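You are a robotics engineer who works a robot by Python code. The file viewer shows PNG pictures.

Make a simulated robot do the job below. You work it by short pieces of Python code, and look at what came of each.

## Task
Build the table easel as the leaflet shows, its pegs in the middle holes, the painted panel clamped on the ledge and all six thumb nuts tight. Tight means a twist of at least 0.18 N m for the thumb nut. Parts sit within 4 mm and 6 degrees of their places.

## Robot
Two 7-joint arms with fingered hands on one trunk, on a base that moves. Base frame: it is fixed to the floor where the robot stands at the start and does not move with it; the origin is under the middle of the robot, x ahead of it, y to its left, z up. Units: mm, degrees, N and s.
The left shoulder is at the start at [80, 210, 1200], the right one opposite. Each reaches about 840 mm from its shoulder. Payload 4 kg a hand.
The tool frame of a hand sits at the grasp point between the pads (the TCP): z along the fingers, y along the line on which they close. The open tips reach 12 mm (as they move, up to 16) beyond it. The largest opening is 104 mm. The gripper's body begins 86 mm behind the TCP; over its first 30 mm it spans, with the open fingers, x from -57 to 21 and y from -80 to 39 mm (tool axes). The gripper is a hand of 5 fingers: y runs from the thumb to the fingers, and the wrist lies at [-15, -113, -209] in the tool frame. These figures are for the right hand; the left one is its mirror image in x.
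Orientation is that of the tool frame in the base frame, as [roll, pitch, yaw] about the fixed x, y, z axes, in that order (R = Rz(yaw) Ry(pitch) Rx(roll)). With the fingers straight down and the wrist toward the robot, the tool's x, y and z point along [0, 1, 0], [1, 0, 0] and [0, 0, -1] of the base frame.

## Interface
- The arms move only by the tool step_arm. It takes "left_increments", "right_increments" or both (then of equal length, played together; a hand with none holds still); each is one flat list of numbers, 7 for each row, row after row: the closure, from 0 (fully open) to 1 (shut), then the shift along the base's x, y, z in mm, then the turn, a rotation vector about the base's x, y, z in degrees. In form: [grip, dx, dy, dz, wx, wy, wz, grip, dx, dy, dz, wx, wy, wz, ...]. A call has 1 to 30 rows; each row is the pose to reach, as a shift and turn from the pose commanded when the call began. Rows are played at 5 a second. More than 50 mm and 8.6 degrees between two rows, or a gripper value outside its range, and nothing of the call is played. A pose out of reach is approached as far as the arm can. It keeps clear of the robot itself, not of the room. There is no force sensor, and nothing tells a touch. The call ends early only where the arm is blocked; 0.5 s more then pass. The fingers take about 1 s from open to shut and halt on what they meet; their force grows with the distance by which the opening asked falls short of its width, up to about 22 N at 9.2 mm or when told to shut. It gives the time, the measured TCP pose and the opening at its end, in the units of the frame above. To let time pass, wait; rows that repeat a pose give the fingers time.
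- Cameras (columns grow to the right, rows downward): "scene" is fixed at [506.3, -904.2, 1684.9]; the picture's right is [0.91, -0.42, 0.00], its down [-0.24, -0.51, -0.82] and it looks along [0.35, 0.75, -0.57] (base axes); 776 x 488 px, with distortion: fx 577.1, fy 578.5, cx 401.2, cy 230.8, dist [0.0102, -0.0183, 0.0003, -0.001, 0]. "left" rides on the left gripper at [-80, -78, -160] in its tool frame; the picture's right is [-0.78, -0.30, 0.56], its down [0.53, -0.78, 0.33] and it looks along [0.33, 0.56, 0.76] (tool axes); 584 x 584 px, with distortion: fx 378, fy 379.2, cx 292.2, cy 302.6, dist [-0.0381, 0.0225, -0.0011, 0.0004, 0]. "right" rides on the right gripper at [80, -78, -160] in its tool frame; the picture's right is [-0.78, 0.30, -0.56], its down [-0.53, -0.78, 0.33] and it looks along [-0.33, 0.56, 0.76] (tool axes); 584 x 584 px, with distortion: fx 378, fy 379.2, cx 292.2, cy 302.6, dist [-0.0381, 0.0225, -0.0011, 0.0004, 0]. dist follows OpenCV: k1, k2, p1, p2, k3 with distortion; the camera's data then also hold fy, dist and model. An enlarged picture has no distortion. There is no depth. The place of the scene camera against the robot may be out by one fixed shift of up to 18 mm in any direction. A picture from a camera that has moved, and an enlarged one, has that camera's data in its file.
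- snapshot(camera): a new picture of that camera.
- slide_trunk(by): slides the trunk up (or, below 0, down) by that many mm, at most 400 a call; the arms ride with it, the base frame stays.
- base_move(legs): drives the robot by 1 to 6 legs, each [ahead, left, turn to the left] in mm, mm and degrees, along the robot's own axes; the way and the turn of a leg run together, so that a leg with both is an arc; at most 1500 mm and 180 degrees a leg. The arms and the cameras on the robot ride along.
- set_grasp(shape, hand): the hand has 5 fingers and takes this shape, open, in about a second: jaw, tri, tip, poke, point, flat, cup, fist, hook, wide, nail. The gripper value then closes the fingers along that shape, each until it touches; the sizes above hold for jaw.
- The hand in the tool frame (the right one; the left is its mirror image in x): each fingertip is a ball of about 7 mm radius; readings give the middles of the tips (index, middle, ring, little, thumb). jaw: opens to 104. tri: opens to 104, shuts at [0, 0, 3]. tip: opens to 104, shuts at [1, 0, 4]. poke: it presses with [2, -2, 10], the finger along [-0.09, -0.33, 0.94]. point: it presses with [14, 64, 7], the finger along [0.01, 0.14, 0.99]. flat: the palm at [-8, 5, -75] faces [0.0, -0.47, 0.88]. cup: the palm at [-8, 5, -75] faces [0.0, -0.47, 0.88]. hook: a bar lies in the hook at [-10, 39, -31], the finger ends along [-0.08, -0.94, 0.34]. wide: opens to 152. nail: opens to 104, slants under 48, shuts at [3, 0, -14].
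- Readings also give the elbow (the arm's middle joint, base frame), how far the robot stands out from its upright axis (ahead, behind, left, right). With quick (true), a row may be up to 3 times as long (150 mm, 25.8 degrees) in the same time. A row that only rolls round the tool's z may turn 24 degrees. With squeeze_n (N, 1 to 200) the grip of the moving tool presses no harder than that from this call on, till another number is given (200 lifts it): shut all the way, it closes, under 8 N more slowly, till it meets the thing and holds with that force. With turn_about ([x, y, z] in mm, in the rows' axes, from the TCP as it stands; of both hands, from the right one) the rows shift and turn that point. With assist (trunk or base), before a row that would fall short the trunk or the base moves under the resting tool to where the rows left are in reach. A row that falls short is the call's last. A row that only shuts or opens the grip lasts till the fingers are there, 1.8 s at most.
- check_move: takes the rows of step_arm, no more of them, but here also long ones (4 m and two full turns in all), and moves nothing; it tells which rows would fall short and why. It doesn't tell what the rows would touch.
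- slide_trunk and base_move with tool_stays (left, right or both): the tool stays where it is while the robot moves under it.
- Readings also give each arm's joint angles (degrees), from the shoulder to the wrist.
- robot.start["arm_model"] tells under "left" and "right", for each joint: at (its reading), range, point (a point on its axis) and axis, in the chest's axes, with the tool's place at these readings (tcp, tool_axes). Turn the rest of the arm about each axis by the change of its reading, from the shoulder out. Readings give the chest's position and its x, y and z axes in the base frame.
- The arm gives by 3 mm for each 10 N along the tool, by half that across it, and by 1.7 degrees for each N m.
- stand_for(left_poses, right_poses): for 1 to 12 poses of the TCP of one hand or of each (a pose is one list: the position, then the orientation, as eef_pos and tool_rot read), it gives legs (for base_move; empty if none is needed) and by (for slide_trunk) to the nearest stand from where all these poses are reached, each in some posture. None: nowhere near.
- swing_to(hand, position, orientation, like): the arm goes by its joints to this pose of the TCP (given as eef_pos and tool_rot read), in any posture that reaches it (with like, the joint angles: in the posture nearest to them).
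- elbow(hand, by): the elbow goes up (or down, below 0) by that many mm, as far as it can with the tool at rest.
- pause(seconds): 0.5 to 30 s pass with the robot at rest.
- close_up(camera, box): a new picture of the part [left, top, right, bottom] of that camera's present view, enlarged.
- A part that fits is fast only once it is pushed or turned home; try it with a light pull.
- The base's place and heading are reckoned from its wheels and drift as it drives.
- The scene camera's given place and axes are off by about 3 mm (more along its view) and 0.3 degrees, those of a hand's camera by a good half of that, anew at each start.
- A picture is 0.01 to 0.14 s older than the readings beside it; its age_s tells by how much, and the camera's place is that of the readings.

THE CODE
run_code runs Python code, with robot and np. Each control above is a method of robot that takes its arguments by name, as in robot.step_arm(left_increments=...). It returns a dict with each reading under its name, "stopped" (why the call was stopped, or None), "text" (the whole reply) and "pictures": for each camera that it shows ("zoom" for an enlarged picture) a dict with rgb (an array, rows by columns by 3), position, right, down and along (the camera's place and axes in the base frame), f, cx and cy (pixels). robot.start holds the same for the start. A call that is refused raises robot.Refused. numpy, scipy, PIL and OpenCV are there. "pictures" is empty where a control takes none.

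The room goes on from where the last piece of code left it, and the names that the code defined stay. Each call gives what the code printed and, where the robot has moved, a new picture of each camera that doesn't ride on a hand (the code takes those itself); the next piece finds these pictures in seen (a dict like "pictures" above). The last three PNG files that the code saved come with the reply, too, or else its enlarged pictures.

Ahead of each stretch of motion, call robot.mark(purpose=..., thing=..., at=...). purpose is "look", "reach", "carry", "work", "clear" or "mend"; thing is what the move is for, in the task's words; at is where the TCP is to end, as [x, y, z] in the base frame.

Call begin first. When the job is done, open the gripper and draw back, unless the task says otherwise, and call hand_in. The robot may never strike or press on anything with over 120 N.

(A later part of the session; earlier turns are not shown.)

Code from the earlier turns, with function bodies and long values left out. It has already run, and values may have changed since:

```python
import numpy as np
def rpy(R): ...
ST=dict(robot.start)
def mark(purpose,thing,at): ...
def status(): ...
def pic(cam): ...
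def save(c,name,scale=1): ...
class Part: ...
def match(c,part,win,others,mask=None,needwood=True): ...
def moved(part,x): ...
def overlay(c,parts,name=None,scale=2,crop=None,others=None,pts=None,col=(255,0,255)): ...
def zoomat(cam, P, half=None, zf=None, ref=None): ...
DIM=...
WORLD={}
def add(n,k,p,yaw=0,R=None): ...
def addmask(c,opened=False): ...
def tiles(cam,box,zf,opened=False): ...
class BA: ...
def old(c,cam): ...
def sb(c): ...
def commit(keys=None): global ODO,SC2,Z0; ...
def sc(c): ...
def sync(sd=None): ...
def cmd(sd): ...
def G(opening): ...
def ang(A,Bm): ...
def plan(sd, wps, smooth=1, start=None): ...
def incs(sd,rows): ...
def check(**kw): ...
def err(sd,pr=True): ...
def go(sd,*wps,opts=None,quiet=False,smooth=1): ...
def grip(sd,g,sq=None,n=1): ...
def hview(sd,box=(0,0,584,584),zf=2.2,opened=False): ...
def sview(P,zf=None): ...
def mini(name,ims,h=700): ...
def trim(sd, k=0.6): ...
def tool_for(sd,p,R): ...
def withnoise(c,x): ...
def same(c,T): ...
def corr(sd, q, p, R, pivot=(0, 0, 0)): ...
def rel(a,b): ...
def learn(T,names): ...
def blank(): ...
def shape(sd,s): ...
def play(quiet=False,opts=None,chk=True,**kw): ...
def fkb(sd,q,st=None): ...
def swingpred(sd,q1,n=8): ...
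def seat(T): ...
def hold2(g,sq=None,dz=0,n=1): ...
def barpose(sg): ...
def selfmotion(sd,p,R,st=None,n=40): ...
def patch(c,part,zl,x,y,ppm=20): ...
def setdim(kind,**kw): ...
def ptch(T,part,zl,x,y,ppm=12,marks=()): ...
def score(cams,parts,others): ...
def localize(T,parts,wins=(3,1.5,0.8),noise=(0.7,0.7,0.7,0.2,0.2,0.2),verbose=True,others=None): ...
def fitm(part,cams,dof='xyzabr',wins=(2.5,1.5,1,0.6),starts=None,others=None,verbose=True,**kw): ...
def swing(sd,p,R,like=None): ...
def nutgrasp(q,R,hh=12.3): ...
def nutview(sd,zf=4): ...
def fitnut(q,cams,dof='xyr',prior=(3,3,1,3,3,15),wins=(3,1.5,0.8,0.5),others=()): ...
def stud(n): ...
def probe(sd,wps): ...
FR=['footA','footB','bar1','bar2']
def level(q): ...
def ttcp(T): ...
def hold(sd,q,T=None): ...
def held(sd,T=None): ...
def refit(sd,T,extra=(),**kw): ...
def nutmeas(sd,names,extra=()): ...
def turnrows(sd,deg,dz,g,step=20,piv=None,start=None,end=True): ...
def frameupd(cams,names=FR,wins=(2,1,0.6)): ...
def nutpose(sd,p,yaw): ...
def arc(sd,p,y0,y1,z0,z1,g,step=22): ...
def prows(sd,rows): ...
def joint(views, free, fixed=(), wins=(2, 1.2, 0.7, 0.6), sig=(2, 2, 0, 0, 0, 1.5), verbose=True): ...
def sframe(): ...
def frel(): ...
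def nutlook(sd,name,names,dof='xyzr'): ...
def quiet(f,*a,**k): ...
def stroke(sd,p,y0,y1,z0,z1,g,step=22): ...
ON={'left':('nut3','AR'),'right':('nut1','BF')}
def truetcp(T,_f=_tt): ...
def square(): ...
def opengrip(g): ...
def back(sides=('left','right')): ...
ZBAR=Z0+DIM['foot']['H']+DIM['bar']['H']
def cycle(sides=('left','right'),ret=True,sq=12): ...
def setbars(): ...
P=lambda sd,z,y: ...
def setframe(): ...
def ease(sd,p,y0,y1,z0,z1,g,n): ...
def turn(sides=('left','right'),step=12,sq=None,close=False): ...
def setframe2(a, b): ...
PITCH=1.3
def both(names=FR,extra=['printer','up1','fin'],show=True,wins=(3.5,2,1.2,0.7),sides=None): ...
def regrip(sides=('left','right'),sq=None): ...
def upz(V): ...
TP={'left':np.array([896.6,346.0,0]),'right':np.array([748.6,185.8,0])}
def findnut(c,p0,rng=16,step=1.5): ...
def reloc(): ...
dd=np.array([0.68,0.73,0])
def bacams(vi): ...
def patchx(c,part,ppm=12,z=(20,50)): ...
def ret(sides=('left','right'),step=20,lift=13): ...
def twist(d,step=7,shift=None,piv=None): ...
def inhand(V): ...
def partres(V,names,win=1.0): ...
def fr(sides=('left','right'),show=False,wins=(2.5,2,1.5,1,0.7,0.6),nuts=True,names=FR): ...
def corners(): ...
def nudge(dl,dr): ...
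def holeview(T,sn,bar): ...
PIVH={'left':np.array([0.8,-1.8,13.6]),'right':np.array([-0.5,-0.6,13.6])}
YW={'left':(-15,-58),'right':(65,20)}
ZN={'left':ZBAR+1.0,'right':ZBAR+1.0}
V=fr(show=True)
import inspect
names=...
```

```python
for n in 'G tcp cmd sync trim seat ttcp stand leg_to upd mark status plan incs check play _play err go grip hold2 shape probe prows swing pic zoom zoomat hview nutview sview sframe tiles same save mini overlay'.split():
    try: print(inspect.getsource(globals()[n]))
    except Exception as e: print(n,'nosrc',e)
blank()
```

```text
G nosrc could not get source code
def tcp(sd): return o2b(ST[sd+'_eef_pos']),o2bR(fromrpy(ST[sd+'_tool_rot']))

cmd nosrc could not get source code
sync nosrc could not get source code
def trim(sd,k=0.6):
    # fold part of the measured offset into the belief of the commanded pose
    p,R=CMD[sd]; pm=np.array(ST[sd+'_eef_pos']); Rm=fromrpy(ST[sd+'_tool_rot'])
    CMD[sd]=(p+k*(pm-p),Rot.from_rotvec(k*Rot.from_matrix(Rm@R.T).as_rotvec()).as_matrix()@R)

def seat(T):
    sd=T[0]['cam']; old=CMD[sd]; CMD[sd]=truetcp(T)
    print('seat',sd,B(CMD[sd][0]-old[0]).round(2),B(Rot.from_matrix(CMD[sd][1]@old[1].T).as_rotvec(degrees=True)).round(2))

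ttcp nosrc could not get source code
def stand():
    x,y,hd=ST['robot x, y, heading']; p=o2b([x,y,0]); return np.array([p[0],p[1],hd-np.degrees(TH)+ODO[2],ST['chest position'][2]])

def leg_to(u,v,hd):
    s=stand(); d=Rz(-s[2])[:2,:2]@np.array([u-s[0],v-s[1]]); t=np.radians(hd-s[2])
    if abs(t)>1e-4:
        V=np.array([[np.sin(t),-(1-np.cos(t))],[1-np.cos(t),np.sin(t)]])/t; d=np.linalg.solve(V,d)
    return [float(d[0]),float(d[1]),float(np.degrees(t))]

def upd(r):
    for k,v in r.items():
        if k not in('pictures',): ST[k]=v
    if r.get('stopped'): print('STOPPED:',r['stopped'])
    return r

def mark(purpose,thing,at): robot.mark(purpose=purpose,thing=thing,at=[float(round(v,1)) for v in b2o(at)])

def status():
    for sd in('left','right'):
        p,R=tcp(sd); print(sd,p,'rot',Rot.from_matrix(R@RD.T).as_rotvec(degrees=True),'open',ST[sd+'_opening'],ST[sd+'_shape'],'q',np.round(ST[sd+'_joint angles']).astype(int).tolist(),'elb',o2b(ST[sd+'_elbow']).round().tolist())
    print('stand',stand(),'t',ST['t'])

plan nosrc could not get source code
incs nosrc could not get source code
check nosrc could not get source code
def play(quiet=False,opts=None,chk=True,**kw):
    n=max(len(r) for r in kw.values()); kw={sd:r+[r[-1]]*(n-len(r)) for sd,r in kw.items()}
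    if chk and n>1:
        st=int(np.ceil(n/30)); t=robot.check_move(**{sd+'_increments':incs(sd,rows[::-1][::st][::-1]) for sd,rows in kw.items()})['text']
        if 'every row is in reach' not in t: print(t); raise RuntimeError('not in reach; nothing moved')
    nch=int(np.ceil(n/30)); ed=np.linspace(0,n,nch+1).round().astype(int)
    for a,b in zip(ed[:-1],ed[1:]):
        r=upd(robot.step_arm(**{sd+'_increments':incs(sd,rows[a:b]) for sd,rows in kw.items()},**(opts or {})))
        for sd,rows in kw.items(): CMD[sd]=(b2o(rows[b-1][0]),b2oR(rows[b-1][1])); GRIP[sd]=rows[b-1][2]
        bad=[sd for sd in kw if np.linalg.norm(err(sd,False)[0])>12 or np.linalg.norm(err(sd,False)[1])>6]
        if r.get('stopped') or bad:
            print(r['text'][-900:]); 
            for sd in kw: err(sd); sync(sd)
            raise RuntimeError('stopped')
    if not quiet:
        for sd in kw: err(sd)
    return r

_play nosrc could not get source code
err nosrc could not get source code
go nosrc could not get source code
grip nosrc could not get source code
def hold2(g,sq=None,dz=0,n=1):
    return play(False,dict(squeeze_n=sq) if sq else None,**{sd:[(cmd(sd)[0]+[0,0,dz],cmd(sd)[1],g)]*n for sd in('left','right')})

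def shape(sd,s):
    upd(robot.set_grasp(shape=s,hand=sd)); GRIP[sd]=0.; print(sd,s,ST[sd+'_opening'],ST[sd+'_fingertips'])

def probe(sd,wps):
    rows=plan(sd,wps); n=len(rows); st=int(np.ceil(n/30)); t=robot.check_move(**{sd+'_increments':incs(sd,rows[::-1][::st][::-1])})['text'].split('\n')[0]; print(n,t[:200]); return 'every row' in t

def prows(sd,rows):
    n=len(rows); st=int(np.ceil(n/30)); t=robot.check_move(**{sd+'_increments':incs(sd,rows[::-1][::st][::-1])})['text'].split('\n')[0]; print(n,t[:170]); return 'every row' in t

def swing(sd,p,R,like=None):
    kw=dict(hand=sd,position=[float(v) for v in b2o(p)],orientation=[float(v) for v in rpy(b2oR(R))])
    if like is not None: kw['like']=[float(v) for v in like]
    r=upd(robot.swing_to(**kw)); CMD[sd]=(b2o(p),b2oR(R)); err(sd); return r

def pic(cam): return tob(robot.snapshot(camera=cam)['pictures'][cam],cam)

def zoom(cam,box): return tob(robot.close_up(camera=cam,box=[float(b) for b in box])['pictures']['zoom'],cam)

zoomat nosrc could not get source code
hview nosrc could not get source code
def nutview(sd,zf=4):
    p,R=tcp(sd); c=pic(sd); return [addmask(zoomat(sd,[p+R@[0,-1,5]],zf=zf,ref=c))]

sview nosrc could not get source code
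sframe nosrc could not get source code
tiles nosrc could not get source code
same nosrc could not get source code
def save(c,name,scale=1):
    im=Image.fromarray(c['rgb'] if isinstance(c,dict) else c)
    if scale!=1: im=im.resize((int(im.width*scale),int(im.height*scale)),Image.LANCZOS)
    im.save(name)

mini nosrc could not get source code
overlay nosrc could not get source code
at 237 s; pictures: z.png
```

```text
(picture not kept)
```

```python
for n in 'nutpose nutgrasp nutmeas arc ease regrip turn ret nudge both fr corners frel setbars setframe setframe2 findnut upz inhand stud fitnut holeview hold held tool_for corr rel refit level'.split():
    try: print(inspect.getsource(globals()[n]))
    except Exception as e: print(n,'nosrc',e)
print(FR,ON,YW,ZN,TP,PITCH,PIVH)
blank()
```

```text
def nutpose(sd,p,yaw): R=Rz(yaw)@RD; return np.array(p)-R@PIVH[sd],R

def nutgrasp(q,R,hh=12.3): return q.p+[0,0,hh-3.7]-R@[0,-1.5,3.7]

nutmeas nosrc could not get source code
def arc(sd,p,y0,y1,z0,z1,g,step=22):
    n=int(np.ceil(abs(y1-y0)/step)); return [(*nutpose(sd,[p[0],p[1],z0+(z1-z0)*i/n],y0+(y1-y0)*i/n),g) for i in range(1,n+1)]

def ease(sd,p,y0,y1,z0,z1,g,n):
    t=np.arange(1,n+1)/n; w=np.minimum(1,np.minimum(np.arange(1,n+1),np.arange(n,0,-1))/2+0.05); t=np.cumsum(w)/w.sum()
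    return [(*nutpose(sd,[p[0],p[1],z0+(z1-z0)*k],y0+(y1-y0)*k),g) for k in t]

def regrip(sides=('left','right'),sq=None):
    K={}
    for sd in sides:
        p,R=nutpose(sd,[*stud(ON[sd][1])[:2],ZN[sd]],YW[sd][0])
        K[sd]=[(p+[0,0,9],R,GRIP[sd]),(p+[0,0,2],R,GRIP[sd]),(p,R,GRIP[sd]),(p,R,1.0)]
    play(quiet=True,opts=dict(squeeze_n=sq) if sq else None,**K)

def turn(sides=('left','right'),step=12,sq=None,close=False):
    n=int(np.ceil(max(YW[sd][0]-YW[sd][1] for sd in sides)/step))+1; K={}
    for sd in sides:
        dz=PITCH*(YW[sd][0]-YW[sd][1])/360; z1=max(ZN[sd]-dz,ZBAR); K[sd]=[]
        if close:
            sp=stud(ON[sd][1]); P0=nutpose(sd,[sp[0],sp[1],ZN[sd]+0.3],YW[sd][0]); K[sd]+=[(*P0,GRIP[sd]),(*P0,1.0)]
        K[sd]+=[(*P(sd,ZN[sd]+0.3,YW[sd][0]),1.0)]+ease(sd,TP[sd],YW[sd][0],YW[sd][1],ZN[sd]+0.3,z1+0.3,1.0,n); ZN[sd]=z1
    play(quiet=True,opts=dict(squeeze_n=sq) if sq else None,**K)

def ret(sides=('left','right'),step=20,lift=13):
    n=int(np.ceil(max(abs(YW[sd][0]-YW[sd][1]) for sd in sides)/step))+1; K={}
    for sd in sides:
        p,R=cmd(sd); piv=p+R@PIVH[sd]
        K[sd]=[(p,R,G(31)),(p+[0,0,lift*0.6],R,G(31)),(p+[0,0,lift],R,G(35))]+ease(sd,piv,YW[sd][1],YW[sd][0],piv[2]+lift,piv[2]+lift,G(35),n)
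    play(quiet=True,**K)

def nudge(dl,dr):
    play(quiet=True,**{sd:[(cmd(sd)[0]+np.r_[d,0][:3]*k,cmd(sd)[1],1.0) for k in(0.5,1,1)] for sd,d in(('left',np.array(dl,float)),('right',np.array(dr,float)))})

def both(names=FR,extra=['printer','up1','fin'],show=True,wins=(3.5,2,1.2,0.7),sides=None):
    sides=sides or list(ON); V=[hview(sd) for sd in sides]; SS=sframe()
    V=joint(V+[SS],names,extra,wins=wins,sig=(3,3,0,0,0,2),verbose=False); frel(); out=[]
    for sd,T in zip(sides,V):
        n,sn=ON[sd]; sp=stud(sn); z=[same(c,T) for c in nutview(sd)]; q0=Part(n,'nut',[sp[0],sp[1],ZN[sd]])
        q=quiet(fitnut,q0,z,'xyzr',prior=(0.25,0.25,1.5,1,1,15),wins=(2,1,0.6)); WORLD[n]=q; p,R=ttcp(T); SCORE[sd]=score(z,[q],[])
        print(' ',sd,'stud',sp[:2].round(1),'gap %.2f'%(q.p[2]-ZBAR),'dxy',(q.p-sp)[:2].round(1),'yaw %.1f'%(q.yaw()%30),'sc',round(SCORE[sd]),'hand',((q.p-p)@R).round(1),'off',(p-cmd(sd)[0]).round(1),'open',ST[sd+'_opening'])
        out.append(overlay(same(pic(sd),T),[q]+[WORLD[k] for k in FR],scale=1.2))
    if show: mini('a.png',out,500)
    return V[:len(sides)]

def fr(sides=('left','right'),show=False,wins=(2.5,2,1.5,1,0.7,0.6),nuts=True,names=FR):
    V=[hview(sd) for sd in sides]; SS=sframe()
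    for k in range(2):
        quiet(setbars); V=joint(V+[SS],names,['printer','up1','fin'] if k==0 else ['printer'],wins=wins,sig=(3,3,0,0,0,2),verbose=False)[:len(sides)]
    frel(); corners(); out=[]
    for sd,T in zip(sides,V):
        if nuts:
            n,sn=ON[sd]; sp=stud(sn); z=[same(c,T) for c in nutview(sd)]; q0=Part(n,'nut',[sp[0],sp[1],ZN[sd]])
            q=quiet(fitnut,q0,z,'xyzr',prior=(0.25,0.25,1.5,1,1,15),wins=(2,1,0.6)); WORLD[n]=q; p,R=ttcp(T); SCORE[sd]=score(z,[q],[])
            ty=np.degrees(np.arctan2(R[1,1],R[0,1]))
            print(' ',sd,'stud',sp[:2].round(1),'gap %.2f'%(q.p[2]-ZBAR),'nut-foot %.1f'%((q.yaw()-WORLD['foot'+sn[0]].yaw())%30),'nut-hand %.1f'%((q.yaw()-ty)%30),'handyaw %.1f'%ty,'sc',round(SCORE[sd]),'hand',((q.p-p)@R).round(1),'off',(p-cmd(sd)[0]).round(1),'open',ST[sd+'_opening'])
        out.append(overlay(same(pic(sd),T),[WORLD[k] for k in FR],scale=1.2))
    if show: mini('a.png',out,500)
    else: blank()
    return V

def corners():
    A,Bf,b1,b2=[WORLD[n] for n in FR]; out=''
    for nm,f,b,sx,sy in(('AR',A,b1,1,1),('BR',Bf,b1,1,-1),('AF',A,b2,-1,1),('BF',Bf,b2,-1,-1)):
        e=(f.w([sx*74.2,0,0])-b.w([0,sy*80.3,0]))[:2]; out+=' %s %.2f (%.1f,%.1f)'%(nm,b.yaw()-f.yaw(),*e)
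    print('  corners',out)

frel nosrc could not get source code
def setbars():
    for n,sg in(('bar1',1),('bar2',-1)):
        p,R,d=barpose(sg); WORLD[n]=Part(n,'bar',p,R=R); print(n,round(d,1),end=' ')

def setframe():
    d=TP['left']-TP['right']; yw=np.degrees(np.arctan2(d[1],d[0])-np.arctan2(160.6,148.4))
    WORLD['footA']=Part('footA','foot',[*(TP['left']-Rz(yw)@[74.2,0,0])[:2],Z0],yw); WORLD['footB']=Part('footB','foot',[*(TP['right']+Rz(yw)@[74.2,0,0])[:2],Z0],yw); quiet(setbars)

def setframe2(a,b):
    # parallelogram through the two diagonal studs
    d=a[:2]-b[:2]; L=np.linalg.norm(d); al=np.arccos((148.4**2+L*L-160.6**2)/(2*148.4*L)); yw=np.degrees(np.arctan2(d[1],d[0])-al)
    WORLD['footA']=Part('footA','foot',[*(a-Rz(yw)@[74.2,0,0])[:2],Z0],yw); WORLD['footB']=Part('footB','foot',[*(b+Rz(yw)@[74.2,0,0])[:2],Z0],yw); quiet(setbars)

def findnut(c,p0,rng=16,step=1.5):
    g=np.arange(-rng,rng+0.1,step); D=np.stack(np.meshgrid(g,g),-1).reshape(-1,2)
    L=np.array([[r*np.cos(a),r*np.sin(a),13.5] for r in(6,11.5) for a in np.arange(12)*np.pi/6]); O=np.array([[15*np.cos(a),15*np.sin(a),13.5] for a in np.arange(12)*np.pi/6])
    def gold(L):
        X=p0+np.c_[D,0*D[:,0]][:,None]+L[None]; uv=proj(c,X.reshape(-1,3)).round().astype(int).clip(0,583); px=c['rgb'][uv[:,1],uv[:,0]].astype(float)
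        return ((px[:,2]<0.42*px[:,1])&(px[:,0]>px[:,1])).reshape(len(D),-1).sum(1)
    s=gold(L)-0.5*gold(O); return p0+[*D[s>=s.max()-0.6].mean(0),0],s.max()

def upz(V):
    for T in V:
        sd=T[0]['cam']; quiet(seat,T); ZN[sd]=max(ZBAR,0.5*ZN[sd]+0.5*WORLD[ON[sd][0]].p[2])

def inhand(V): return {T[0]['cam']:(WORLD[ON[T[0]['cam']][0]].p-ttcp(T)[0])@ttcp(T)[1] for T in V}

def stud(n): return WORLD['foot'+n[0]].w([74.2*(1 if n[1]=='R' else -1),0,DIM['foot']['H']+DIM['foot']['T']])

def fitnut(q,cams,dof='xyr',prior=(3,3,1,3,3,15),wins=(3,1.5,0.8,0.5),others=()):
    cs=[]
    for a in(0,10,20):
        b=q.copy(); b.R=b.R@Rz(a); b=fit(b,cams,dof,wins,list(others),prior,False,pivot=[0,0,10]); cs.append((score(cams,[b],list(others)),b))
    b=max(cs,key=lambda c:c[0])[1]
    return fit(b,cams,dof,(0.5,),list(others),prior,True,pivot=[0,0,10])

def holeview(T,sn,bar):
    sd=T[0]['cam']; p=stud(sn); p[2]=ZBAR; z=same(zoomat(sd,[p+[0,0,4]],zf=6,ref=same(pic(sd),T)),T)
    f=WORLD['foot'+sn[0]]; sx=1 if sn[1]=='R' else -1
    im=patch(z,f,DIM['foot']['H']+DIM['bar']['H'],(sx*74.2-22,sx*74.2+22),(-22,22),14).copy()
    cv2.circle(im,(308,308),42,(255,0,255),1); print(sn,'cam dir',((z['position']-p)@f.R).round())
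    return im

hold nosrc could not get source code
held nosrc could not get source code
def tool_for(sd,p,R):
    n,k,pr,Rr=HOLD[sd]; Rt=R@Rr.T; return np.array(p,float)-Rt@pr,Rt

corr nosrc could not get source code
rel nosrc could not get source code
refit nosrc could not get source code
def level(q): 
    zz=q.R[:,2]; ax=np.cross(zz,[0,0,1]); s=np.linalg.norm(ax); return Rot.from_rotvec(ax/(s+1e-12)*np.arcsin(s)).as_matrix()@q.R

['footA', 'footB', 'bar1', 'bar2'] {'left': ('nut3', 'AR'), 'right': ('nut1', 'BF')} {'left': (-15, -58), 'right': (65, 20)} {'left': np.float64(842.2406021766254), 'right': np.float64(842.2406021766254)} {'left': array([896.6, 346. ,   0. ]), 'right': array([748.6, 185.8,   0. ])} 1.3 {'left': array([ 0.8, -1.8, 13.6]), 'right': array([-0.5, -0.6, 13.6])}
at 237 s; pictures: z.png
```

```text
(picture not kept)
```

```python
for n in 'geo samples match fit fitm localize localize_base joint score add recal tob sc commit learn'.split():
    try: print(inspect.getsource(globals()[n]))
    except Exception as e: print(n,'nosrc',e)
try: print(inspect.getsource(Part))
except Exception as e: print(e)
print(DIM)
for k,q in WORLD.items(): print(k,q.kind,np.round(q.p,1),np.round(rpy(q.R),1))
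blank()
```

```text
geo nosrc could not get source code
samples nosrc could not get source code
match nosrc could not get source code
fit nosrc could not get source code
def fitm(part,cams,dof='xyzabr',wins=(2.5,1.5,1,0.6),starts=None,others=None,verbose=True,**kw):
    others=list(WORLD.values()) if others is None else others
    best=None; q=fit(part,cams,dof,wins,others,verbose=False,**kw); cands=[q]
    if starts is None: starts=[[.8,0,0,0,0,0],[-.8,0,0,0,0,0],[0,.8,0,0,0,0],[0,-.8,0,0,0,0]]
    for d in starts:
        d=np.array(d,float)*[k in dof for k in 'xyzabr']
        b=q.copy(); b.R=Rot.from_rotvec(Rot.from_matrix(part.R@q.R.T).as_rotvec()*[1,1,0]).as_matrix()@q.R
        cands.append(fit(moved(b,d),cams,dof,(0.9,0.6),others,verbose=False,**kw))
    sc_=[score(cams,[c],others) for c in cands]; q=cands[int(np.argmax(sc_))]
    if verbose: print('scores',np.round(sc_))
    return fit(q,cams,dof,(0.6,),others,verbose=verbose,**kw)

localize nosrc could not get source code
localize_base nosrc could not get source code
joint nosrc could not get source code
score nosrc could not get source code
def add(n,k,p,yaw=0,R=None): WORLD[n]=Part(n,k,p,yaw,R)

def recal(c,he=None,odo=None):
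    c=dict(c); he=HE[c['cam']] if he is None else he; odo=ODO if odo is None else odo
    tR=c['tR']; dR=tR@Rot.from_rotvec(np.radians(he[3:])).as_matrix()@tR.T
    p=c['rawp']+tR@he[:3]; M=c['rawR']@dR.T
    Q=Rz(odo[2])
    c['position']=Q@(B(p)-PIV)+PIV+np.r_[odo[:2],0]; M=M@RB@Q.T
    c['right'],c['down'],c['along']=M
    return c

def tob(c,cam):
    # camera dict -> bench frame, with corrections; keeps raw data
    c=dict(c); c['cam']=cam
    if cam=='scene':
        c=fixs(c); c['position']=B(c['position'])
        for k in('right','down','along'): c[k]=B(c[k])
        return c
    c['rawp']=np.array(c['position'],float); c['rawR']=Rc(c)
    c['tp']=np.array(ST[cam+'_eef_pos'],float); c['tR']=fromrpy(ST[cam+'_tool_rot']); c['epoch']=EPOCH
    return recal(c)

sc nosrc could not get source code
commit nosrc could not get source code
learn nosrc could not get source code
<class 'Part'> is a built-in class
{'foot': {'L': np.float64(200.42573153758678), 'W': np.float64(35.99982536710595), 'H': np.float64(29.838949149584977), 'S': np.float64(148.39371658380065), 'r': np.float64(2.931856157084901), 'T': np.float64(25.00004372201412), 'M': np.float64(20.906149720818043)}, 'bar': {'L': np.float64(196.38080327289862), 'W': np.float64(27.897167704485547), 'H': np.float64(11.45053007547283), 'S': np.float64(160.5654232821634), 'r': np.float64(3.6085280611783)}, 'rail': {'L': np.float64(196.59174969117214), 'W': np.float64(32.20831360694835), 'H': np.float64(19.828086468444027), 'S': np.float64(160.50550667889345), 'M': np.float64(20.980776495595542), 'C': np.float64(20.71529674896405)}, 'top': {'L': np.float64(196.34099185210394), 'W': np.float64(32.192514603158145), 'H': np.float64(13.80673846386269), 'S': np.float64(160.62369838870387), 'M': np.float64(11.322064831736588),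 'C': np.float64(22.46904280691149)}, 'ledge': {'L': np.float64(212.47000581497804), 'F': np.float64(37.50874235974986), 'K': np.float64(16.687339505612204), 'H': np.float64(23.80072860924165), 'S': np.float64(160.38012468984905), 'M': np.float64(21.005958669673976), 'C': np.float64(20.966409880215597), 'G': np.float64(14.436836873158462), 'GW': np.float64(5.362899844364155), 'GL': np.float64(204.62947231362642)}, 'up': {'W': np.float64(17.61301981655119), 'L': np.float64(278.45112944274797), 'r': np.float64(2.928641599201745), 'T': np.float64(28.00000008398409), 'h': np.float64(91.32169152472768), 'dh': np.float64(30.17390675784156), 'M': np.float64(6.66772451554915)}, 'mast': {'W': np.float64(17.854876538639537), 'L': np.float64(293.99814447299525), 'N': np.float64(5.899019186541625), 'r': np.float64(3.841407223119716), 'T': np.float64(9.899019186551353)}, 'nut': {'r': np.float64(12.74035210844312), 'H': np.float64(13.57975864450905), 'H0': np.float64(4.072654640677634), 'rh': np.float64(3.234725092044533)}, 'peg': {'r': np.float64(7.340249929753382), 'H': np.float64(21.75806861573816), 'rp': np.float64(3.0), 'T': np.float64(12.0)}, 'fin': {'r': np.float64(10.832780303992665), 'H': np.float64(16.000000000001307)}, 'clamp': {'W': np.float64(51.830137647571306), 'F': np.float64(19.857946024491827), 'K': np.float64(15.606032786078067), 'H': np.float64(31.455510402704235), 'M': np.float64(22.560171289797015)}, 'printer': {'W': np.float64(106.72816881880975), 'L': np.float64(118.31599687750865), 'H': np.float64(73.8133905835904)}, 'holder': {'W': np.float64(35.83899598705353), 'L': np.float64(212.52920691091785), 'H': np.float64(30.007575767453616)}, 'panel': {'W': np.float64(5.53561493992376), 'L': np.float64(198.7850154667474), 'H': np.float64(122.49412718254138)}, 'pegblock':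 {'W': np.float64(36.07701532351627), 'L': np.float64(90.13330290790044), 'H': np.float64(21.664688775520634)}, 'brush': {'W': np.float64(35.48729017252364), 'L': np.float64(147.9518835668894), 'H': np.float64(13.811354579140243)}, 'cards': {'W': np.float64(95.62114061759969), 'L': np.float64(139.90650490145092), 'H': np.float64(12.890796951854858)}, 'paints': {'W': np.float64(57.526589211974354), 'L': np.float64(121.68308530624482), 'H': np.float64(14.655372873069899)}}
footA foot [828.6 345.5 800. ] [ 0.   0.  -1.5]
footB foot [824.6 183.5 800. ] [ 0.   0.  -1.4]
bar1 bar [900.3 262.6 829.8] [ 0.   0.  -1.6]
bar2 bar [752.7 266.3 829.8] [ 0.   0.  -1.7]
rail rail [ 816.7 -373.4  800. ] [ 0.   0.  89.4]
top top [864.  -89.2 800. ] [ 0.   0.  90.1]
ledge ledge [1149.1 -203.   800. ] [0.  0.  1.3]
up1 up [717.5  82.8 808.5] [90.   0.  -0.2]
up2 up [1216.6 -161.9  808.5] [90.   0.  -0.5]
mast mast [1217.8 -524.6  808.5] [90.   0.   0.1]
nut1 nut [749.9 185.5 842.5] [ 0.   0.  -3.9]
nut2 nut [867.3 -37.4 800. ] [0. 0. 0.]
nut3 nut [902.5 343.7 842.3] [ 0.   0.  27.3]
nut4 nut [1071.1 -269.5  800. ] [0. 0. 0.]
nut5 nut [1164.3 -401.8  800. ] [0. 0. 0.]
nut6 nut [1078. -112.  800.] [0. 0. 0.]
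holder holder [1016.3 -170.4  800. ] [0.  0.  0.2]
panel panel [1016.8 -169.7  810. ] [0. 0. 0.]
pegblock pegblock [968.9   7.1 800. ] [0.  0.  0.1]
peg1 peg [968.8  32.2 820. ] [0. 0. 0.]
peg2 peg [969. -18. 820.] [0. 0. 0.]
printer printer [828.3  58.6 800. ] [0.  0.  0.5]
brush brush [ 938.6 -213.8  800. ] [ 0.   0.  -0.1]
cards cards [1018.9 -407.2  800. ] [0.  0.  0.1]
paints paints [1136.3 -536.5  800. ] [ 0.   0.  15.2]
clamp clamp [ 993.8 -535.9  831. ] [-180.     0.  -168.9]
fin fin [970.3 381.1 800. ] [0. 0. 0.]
at 237 s; pictures: z.png
```

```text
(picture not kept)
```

```python
V=fr(show=False)
c=pic('scene'); save(c,'s.png',1.6)
mini('a.png',[pic('left')['rgb'],pic('right')['rgb']],584)
for sd in('left','right'): print(sd,np.round(ST[sd+'_fingertips'],1).tolist())
print(ST['text'][-1500:])
```

```text
frame ([0.08, -162.11, 0.0], [0.0, 0.0, 0.02]) bars -1.7 -1.77 A -1.49
  corners  AR -0.21 (0.1,0.8) BR -0.23 (0.8,-0.7) AF -0.28 (-0.7,0.9) BF -0.30 (0.2,-0.7)
  left stud [903.  343.7] gap 1.17 nut-foot 28.8 nut-hand 12.0 handyaw -74.6 sc 49 hand [ 2.  -0.9 12.3] off [-0.3  0.1 -1.1] open 14.6
  right stud [750.5 185.5] gap 1.30 nut-foot 27.3 nut-hand 20.4 handyaw 5.4 sc 56 hand [-2.3  0.5 13. ] off [-0.1  1.1 -0.2] open 13.4
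left [[-10.4, 12.8, 3.7], [10.5, 14.1, 4.2], [25.2, -3.5, -66.0], [36.6, -5.0, -70.1], [-4.3, -15.5, 0.8]]
right [[9.0, 11.5, 4.2], [-10.3, 14.6, 3.9], [-24.8, -3.7, -64.8], [-36.9, -5.2, -70.8], [-4.0, -17.4, 2.4]]
t: 237.4
left_eef_pos: [759.2, 582.1, 855.1]
left_tool_rot: [179.8, -0.5, 31.7]
left_opening: 14.6
left_shape: tri
left_fingertips: [[-10.4, 12.8, 3.7], [10.5, 14.1, 4.2], [25.2, -3.5, -66.0], [36.6, -5.0, -70.1], [-4.3, -15.5, 0.8]]
left_joint angles: [56.0, 54.9, -51.1, 56.4, 77.1, -94.7, -86.8]
left_elbow: [450.6, 534.1, 1018.7]
right_eef_pos: [659.1, 389.2, 855.5]
right_tool_rot: [179.6, -0.5, 112.1]
right_opening: 13.4
right_shape: tri
right_fingertips: [[9.0, 11.5, 4.2], [-10.3, 14.6, 3.9], [-24.8, -3.7, -64.8], [-36.9, -5.2, -70.8], [-4.0, -17.4, 2.4]]
right_joint angles: [-27.8, 71.4, -95.2, 75.6, 36.1, -88.5, 104.3]
right_elbow: [734.4, 86.4, 1106.9]
left joints allow a turn about the tool's z of: [90.0, -180.0]
right joints allow a turn about the tool's z of: [80.0, -80.0]
trunk travel left (down, up): [-575.0, 265.0]
robot x, y, heading: [378.8, 77.9, 16.7]
stands out: [575.0, 270.0, 540.0, 295.0]
chest position: [380.8, 82.9, 1201.1]
chest axes: [[0.9571, 0.2897, -0.0027], [-0.2897, 0.9571, -0.0022], [0.0019, 0.0029, 1.0]]
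at 237 s; pictures: z.png, s.png, a.png
```

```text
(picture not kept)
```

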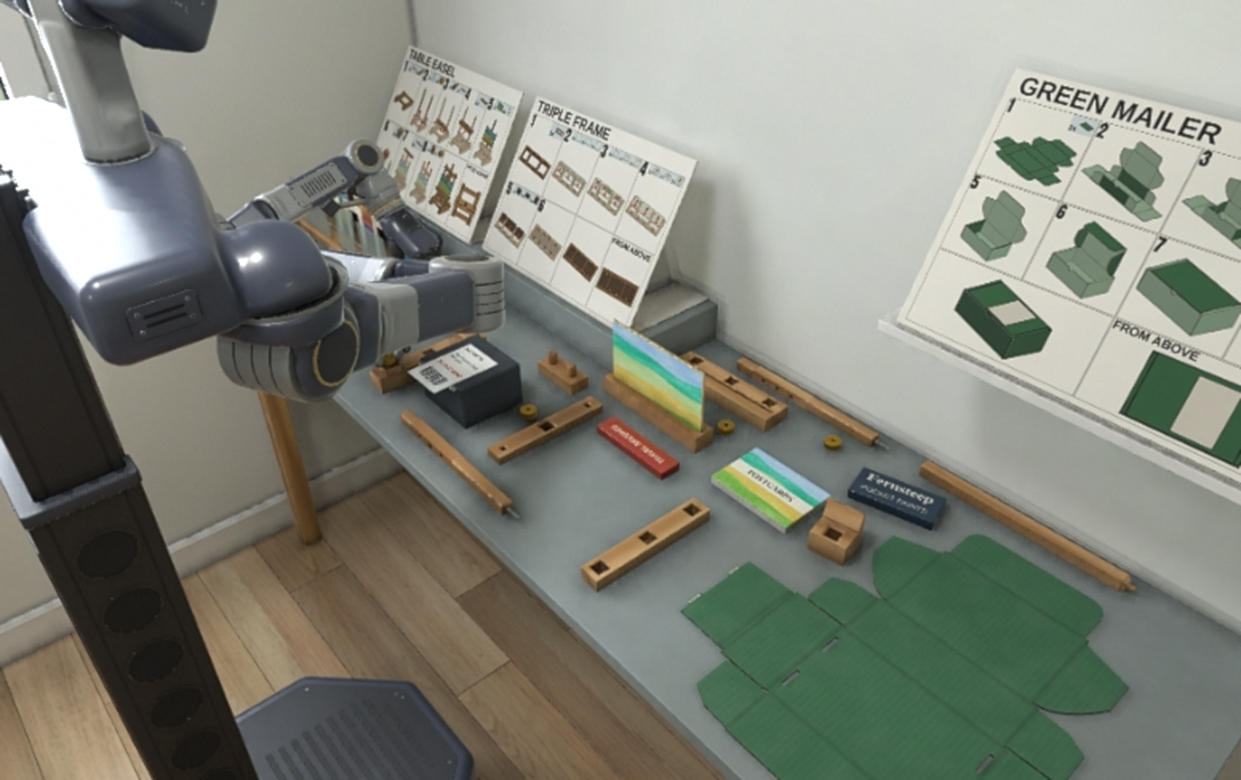

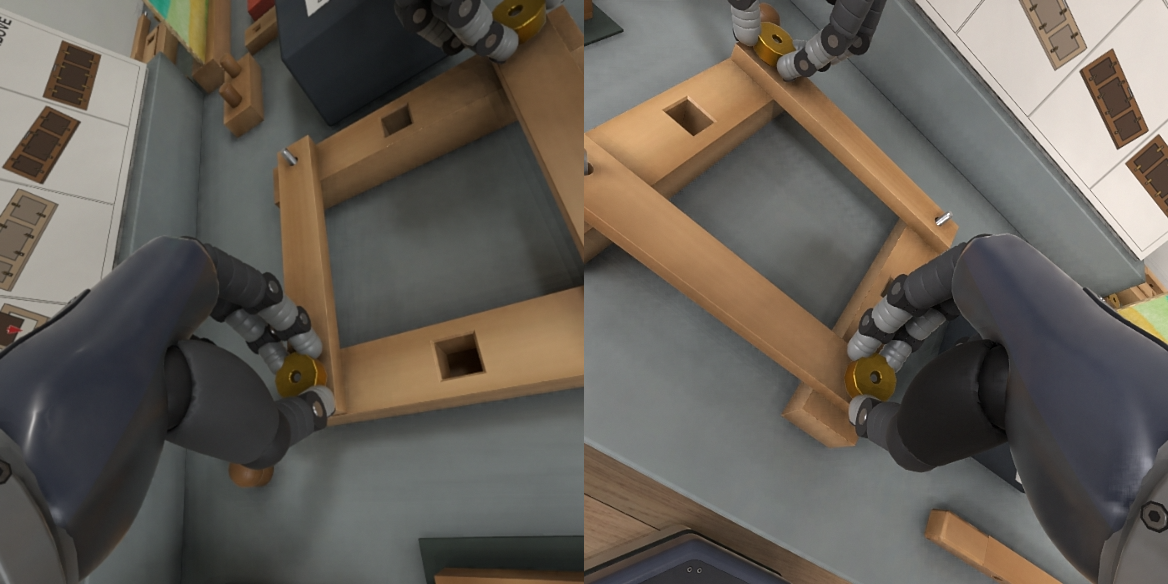

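```python
mark('work','thumb nuts',cmd('left')[0])
twist({'left':-28,'right':-28},step=7)
V=fr(show=True)
for sd in('left','right'): print(sd,np.round(ST[sd+'_fingertips'],1).tolist())
status()
```

```text
frame ([0.04, -162.04, 0.0], [0.0, 0.0, 0.12]) bars -1.54 -1.59 A -1.34
  corners  AR -0.19 (0.3,0.7) BR -0.31 (0.8,-0.6) AF -0.25 (-0.4,0.9) BF -0.36 (0.3,-0.7)
  left stud [900.2 342.2] gap 0.90 nut-foot 17.7 nut-hand 29.1 handyaw -102.8 sc 56 hand [-0.1  0.5 12.6] off [ 0.   0.1 -1.1] open 14.1
  right stud [748.  183.5] gap 1.04 nut-foot 7.2 nut-hand 28.1 handyaw -22.2 sc 54 hand [-3.4  0.8 13.2] off [-1.1  0.9 -0.4] open 12.8
left [[-10.2, 15.0, 3.9], [10.6, 13.5, 4.3], [25.2, -3.5, -66.0], [36.6, -5.0, -70.1], [-0.1, -15.4, 2.2]]
right [[8.9, 9.2, 3.1], [-10.3, 14.6, 3.9], [-24.8, -3.7, -64.8], [-36.9, -5.2, -70.8], [-6.3, -16.4, 2.3]]
left [902.  342.  855.4] rot [  -0.4   -0.3 -102.4] open 14.1 tri q [46, 64, -53, 38, 80, -106, -114] elb [645.0, 380.0, 1057.0]
right [751.1 185.9 855.4] rot [ -0.2  -0.2 -22.1] open 12.8 tri q [-39, 70, -88, 60, 40, -102, 121] elb [707.0, -79.0, 1099.0]
stand [ 393.2  -32.1    0.1 1201. ] t 238.6
at 239 s; pictures: scene, a.png
```

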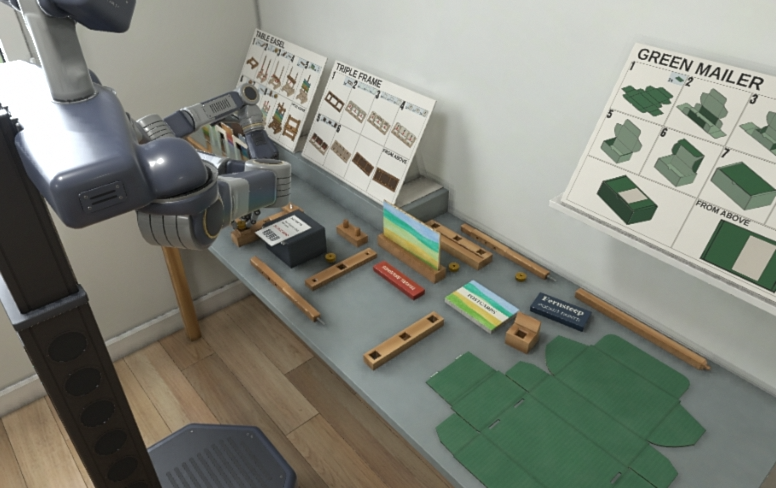

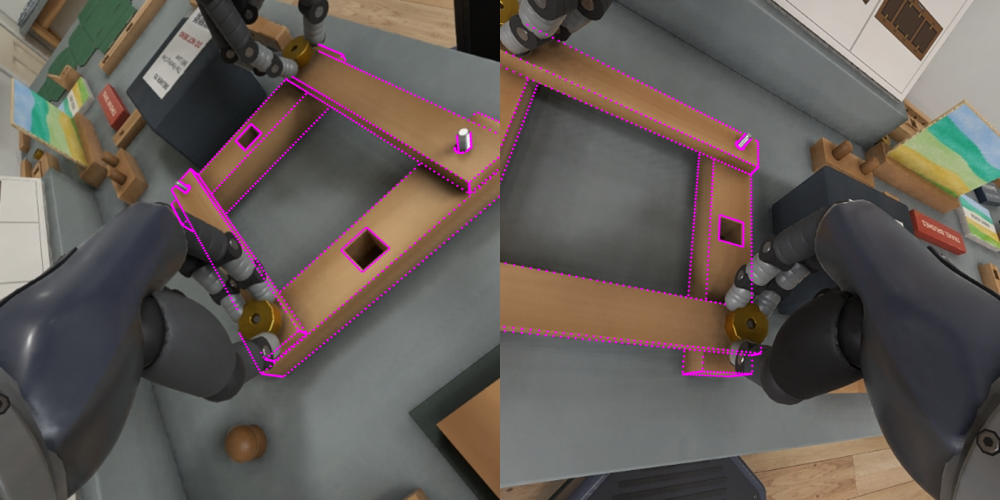

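```python
ims=[nutview(sd,zf=4)[0]['rgb'] for sd in('left','right')]
mini('a.png',ims,600)
import dis
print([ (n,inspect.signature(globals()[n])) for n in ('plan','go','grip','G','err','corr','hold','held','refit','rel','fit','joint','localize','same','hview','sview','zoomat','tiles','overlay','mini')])
print(G(31),G(35),G(104),G(0))
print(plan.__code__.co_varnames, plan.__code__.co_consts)
```

```text
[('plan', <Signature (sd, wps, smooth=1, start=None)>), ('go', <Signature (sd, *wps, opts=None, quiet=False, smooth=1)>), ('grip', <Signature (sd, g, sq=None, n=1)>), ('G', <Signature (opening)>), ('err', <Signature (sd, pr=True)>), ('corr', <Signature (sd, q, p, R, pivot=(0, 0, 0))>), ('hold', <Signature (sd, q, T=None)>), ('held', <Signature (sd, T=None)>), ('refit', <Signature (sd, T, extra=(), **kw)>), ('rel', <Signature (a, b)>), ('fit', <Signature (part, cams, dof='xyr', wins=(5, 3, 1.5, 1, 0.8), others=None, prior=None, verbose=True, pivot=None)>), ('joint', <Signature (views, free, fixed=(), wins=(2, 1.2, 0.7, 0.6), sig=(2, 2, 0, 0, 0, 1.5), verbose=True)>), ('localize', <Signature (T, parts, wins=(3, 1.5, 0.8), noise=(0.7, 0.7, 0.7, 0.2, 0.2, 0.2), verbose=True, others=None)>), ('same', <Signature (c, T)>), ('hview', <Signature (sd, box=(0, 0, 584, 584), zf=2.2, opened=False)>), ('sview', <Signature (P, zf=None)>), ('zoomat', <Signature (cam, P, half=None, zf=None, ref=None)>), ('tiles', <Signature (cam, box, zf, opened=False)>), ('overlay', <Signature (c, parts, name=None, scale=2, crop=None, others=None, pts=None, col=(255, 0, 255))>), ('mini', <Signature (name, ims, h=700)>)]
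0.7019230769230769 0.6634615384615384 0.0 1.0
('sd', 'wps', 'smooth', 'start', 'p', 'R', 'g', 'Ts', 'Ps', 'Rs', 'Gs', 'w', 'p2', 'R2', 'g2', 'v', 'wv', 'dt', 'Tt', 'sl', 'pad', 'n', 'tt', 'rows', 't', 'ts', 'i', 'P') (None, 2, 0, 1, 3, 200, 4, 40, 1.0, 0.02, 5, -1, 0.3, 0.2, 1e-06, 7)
at 239 s; pictures: a.png
```

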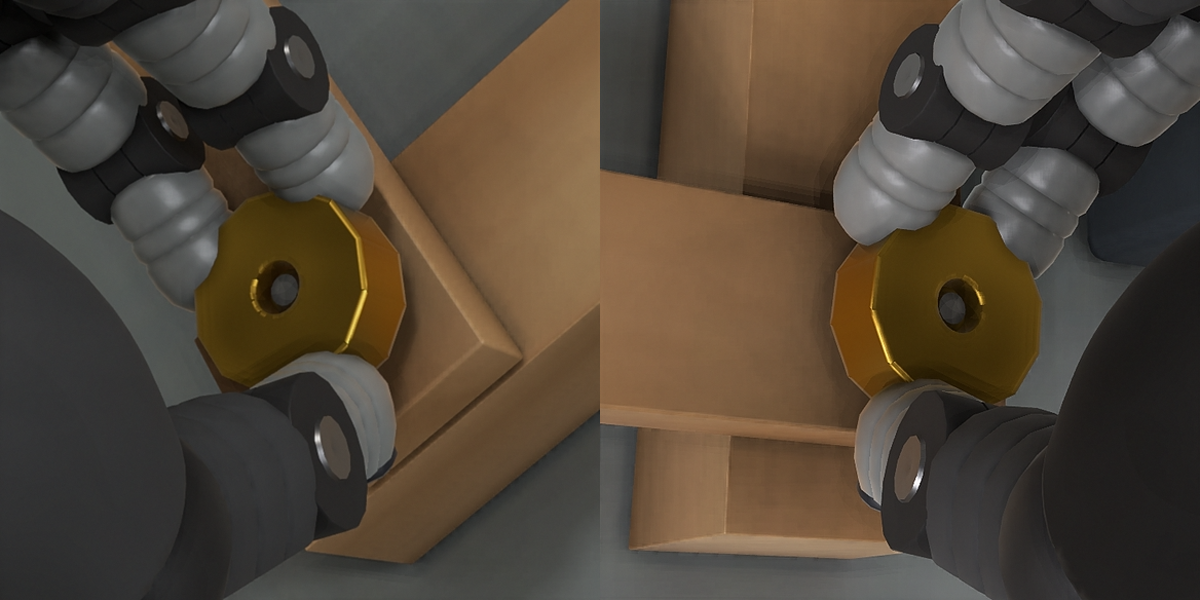

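```python
for T in V: seat(T)
YW={'left':(-55,-102.6),'right':(27,-22.3)}
mark('work','thumb nuts',cmd('left')[0])
ret()
ZN={'left':841.6,'right':841.6}
V=fr(show=False,nuts=True)
for T in V: seat(T)
```

```text
seat left [ 0.   0.1 -1.1] [-0.3  0.2  0.2]
seat right [-1.1  0.9 -0.4] [-0.3 -0.2  0.8]
frame ([0.22, -161.96, 0.0], [0.0, 0.0, -0.01]) bars -0.48 -0.64 A -0.43
  corners  AR -0.05 (0.4,0.7) BR -0.04 (0.8,-0.6) AF -0.21 (-1.0,-0.3) BF -0.20 (-0.2,-1.7)
  left stud [897.1 342.4] gap 1.26 nut-foot 18.9 nut-hand 13.6 handyaw -55.1 sc 78 hand [-3.5 -2.6 26. ] off [-0.6 -0.3  0.8] open 36.7
  right stud [747.7 181.5] gap 1.66 nut-foot 9.7 nut-hand 12.8 handyaw 26.5 sc 65 hand [-3.6 -3.2 25.9] off [ 0.9 -1.5  0.3] open 32.8
seat left [-0.6 -0.3  0.8] [ 0.3  0.1 -0.1]
seat right [ 0.9 -1.5  0.3] [ 0.1  0.1 -0.5]
at 241 s; pictures: scene, z.png
```

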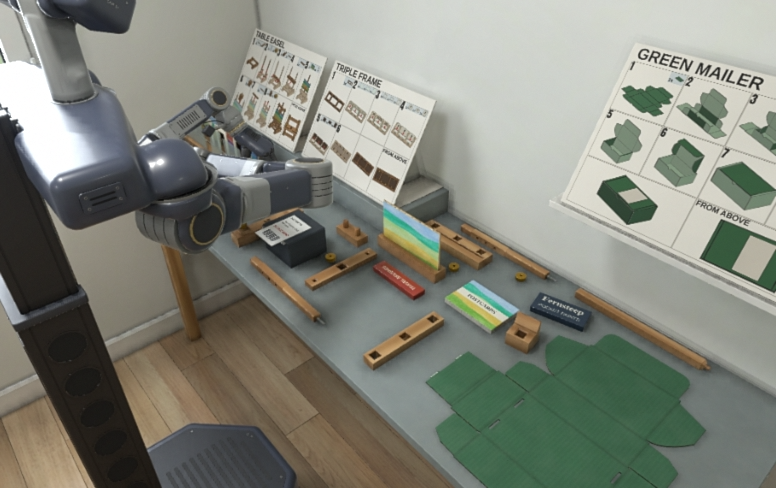

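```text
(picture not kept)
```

```python
ZN={'left':841.3,'right':841.3}
regrip(sq=200)
twist({'left':-42,'right':-42},step=7)
V=fr(show=False)
for sd in('left','right'): print(sd,np.round(ST[sd+'_fingertips'],1).tolist())
ims=[nutview(sd,zf=4)[0]['rgb'] for sd in('left','right')]
mini('a.png',ims,500)
```

```text
frame ([1.14, -162.0, 0.0], [0.0, 0.0, 0.03]) bars -1.74 -1.76 A -1.48
  corners  AR -0.26 (-1.1,1.0) BR -0.29 (0.8,-0.4) AF -0.28 (-1.7,0.3) BF -0.30 (0.2,-1.2)
  left stud [897.1 338.7] gap 1.57 nut-foot 12.5 nut-hand 18.0 handyaw -96.9 sc 45 hand [ 1.9 -0.5 11.7] off [-0.  -1.6 -0.4] open 13.4
  right stud [745.7 180.6] gap 0.35 nut-foot 4.1 nut-hand 17.2 handyaw -14.5 sc 10 hand [ 2.  -1.4 13.1] off [-1.3 -3.2 -0.2] open 15.2
left [[-11.1, 12.9, 4.1], [10.0, 13.5, 3.7], [25.2, -4.7, -65.8], [36.5, -6.3, -71.7], [-6.7, -13.8, 1.6]]
right [[7.6, 7.6, 1.4], [-14.7, 17.0, 6.5], [-25.3, -4.2, -65.0], [-36.9, -6.1, -70.3], [-8.2, -18.9, 2.0]]
at 246 s; pictures: scene, z.png, a.png
```

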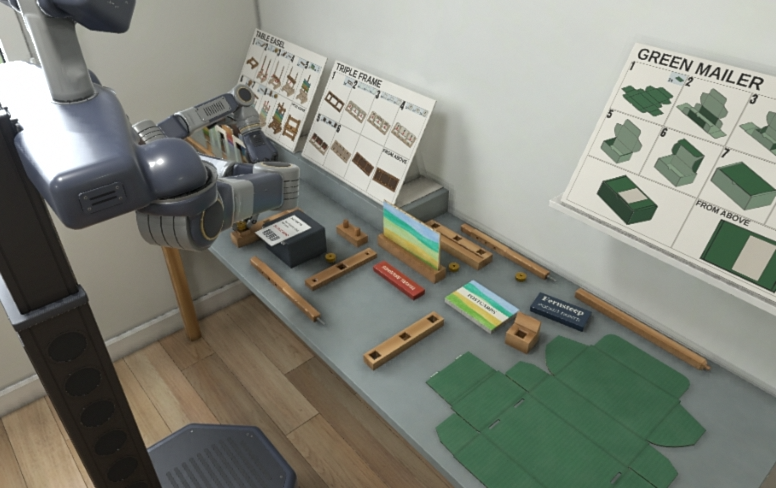

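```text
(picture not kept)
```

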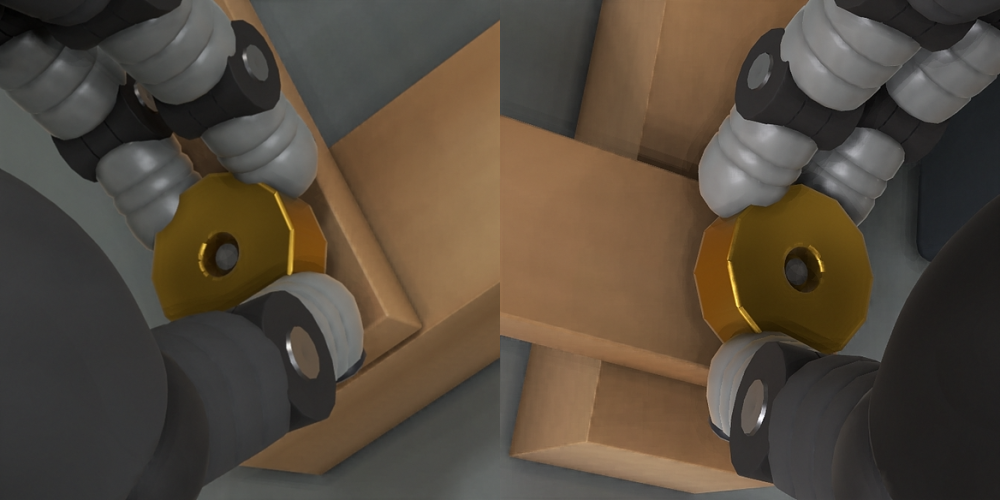

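```python
out=[]
for sd,T in zip(('left','right'),V):
    n,sn=ON[sd]; p,R=ttcp(T); z=[same(c,T) for c in nutview(sd)]; best_=None
    for dx in(-6,-3,0,3):
        for dy in(-2,1):
            q0=Part(n,'nut',p+R@[dx,dy,12.5]); q=quiet(fitnut,q0,z,'xyr',prior=(3,3,1,1,1,15),wins=(2,1,0.6)); s_=score(z,[q],[])
            if best_ is None or s_>best_[0]: best_=(s_,q)
    s_,q=best_; print(sd,round(s_),q.p.round(1),'stud',stud(sn).round(1),'nut-foot',round((q.yaw()-WORLD['foot'+sn[0]].yaw())%30,1),'hand',((q.p-p)@R).round(1))
    out.append(overlay(same(pic(sd),T),[q]+[WORLD[k] for k in FR],scale=1.4))
mini('a.png',out,800)
```

```text
left 45 [898.4 338.8 842. ] stud [897.1 338.7 854.8] nut-foot 12.5 hand [ 2.3 -0.1 12.5]
right 56 [745.5 175.2 842.2] stud [745.7 180.6 854.8] nut-foot 9.8 hand [-3.8 -0.8 12.5]
at 246 s; pictures: a.png
```

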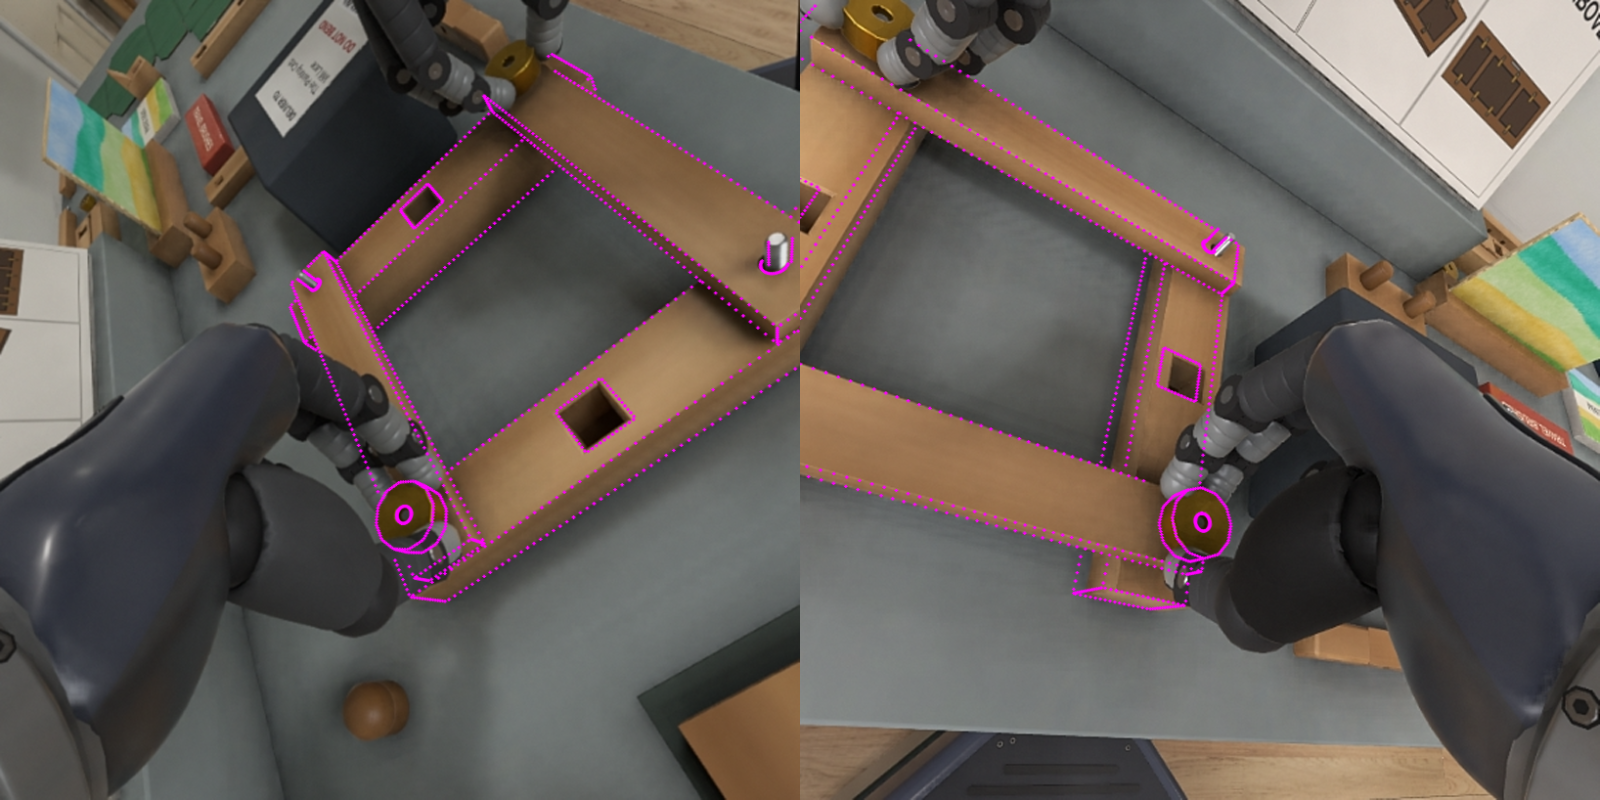

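```python
setframe2(np.array([898.4,338.8,0]),np.array([745.5,176.5,0]))
V=fr(show=False)
V=fr(show=True)
```

```text
frame ([-0.21, -162.04, 0.0], [0.0, 0.0, 0.05]) bars -1.69 -1.74 A -1.4
  corners  AR -0.29 (0.2,0.8) BR -0.34 (0.8,-0.6) AF -0.34 (-0.5,0.8) BF -0.39 (0.2,-0.8)
  left stud [898.2 339. ] gap 0.80 nut-foot 13.0 nut-hand 18.5 handyaw -96.9 sc 45 hand [ 2.3 -0.1 12.4] off [-0.2 -1.4 -0.5] open 13.4
  right stud [745.7 180.5] gap 1.38 nut-foot 8.6 nut-hand 21.8 handyaw -14.5 sc 57 hand [-3.4 -1.1 11.9] off [-1.2  2.1 -0.4] open 15.2
frame ([-0.02, -162.03, 0.0], [0.0, 0.0, 0.02]) bars -1.72 -1.78 A -1.42
  corners  AR -0.30 (-0.0,0.8) BR -0.32 (0.8,-0.6) AF -0.36 (-0.7,0.7) BF -0.38 (0.2,-0.7)
  left stud [898.1 339. ] gap 0.99 nut-foot 12.9 nut-hand 18.4 handyaw -96.9 sc 45 hand [ 2.2 -0.2 12.2] off [ 0.  -1.4 -0.5] open 13.4
  right stud [745.7 180.7] gap 1.38 nut-foot 8.7 nut-hand 21.8 handyaw -14.5 sc 57 hand [-3.4 -1.1 11.9] off [-1.2  2.2 -0.4] open 15.2
at 246 s; pictures: z.png, a.png
```

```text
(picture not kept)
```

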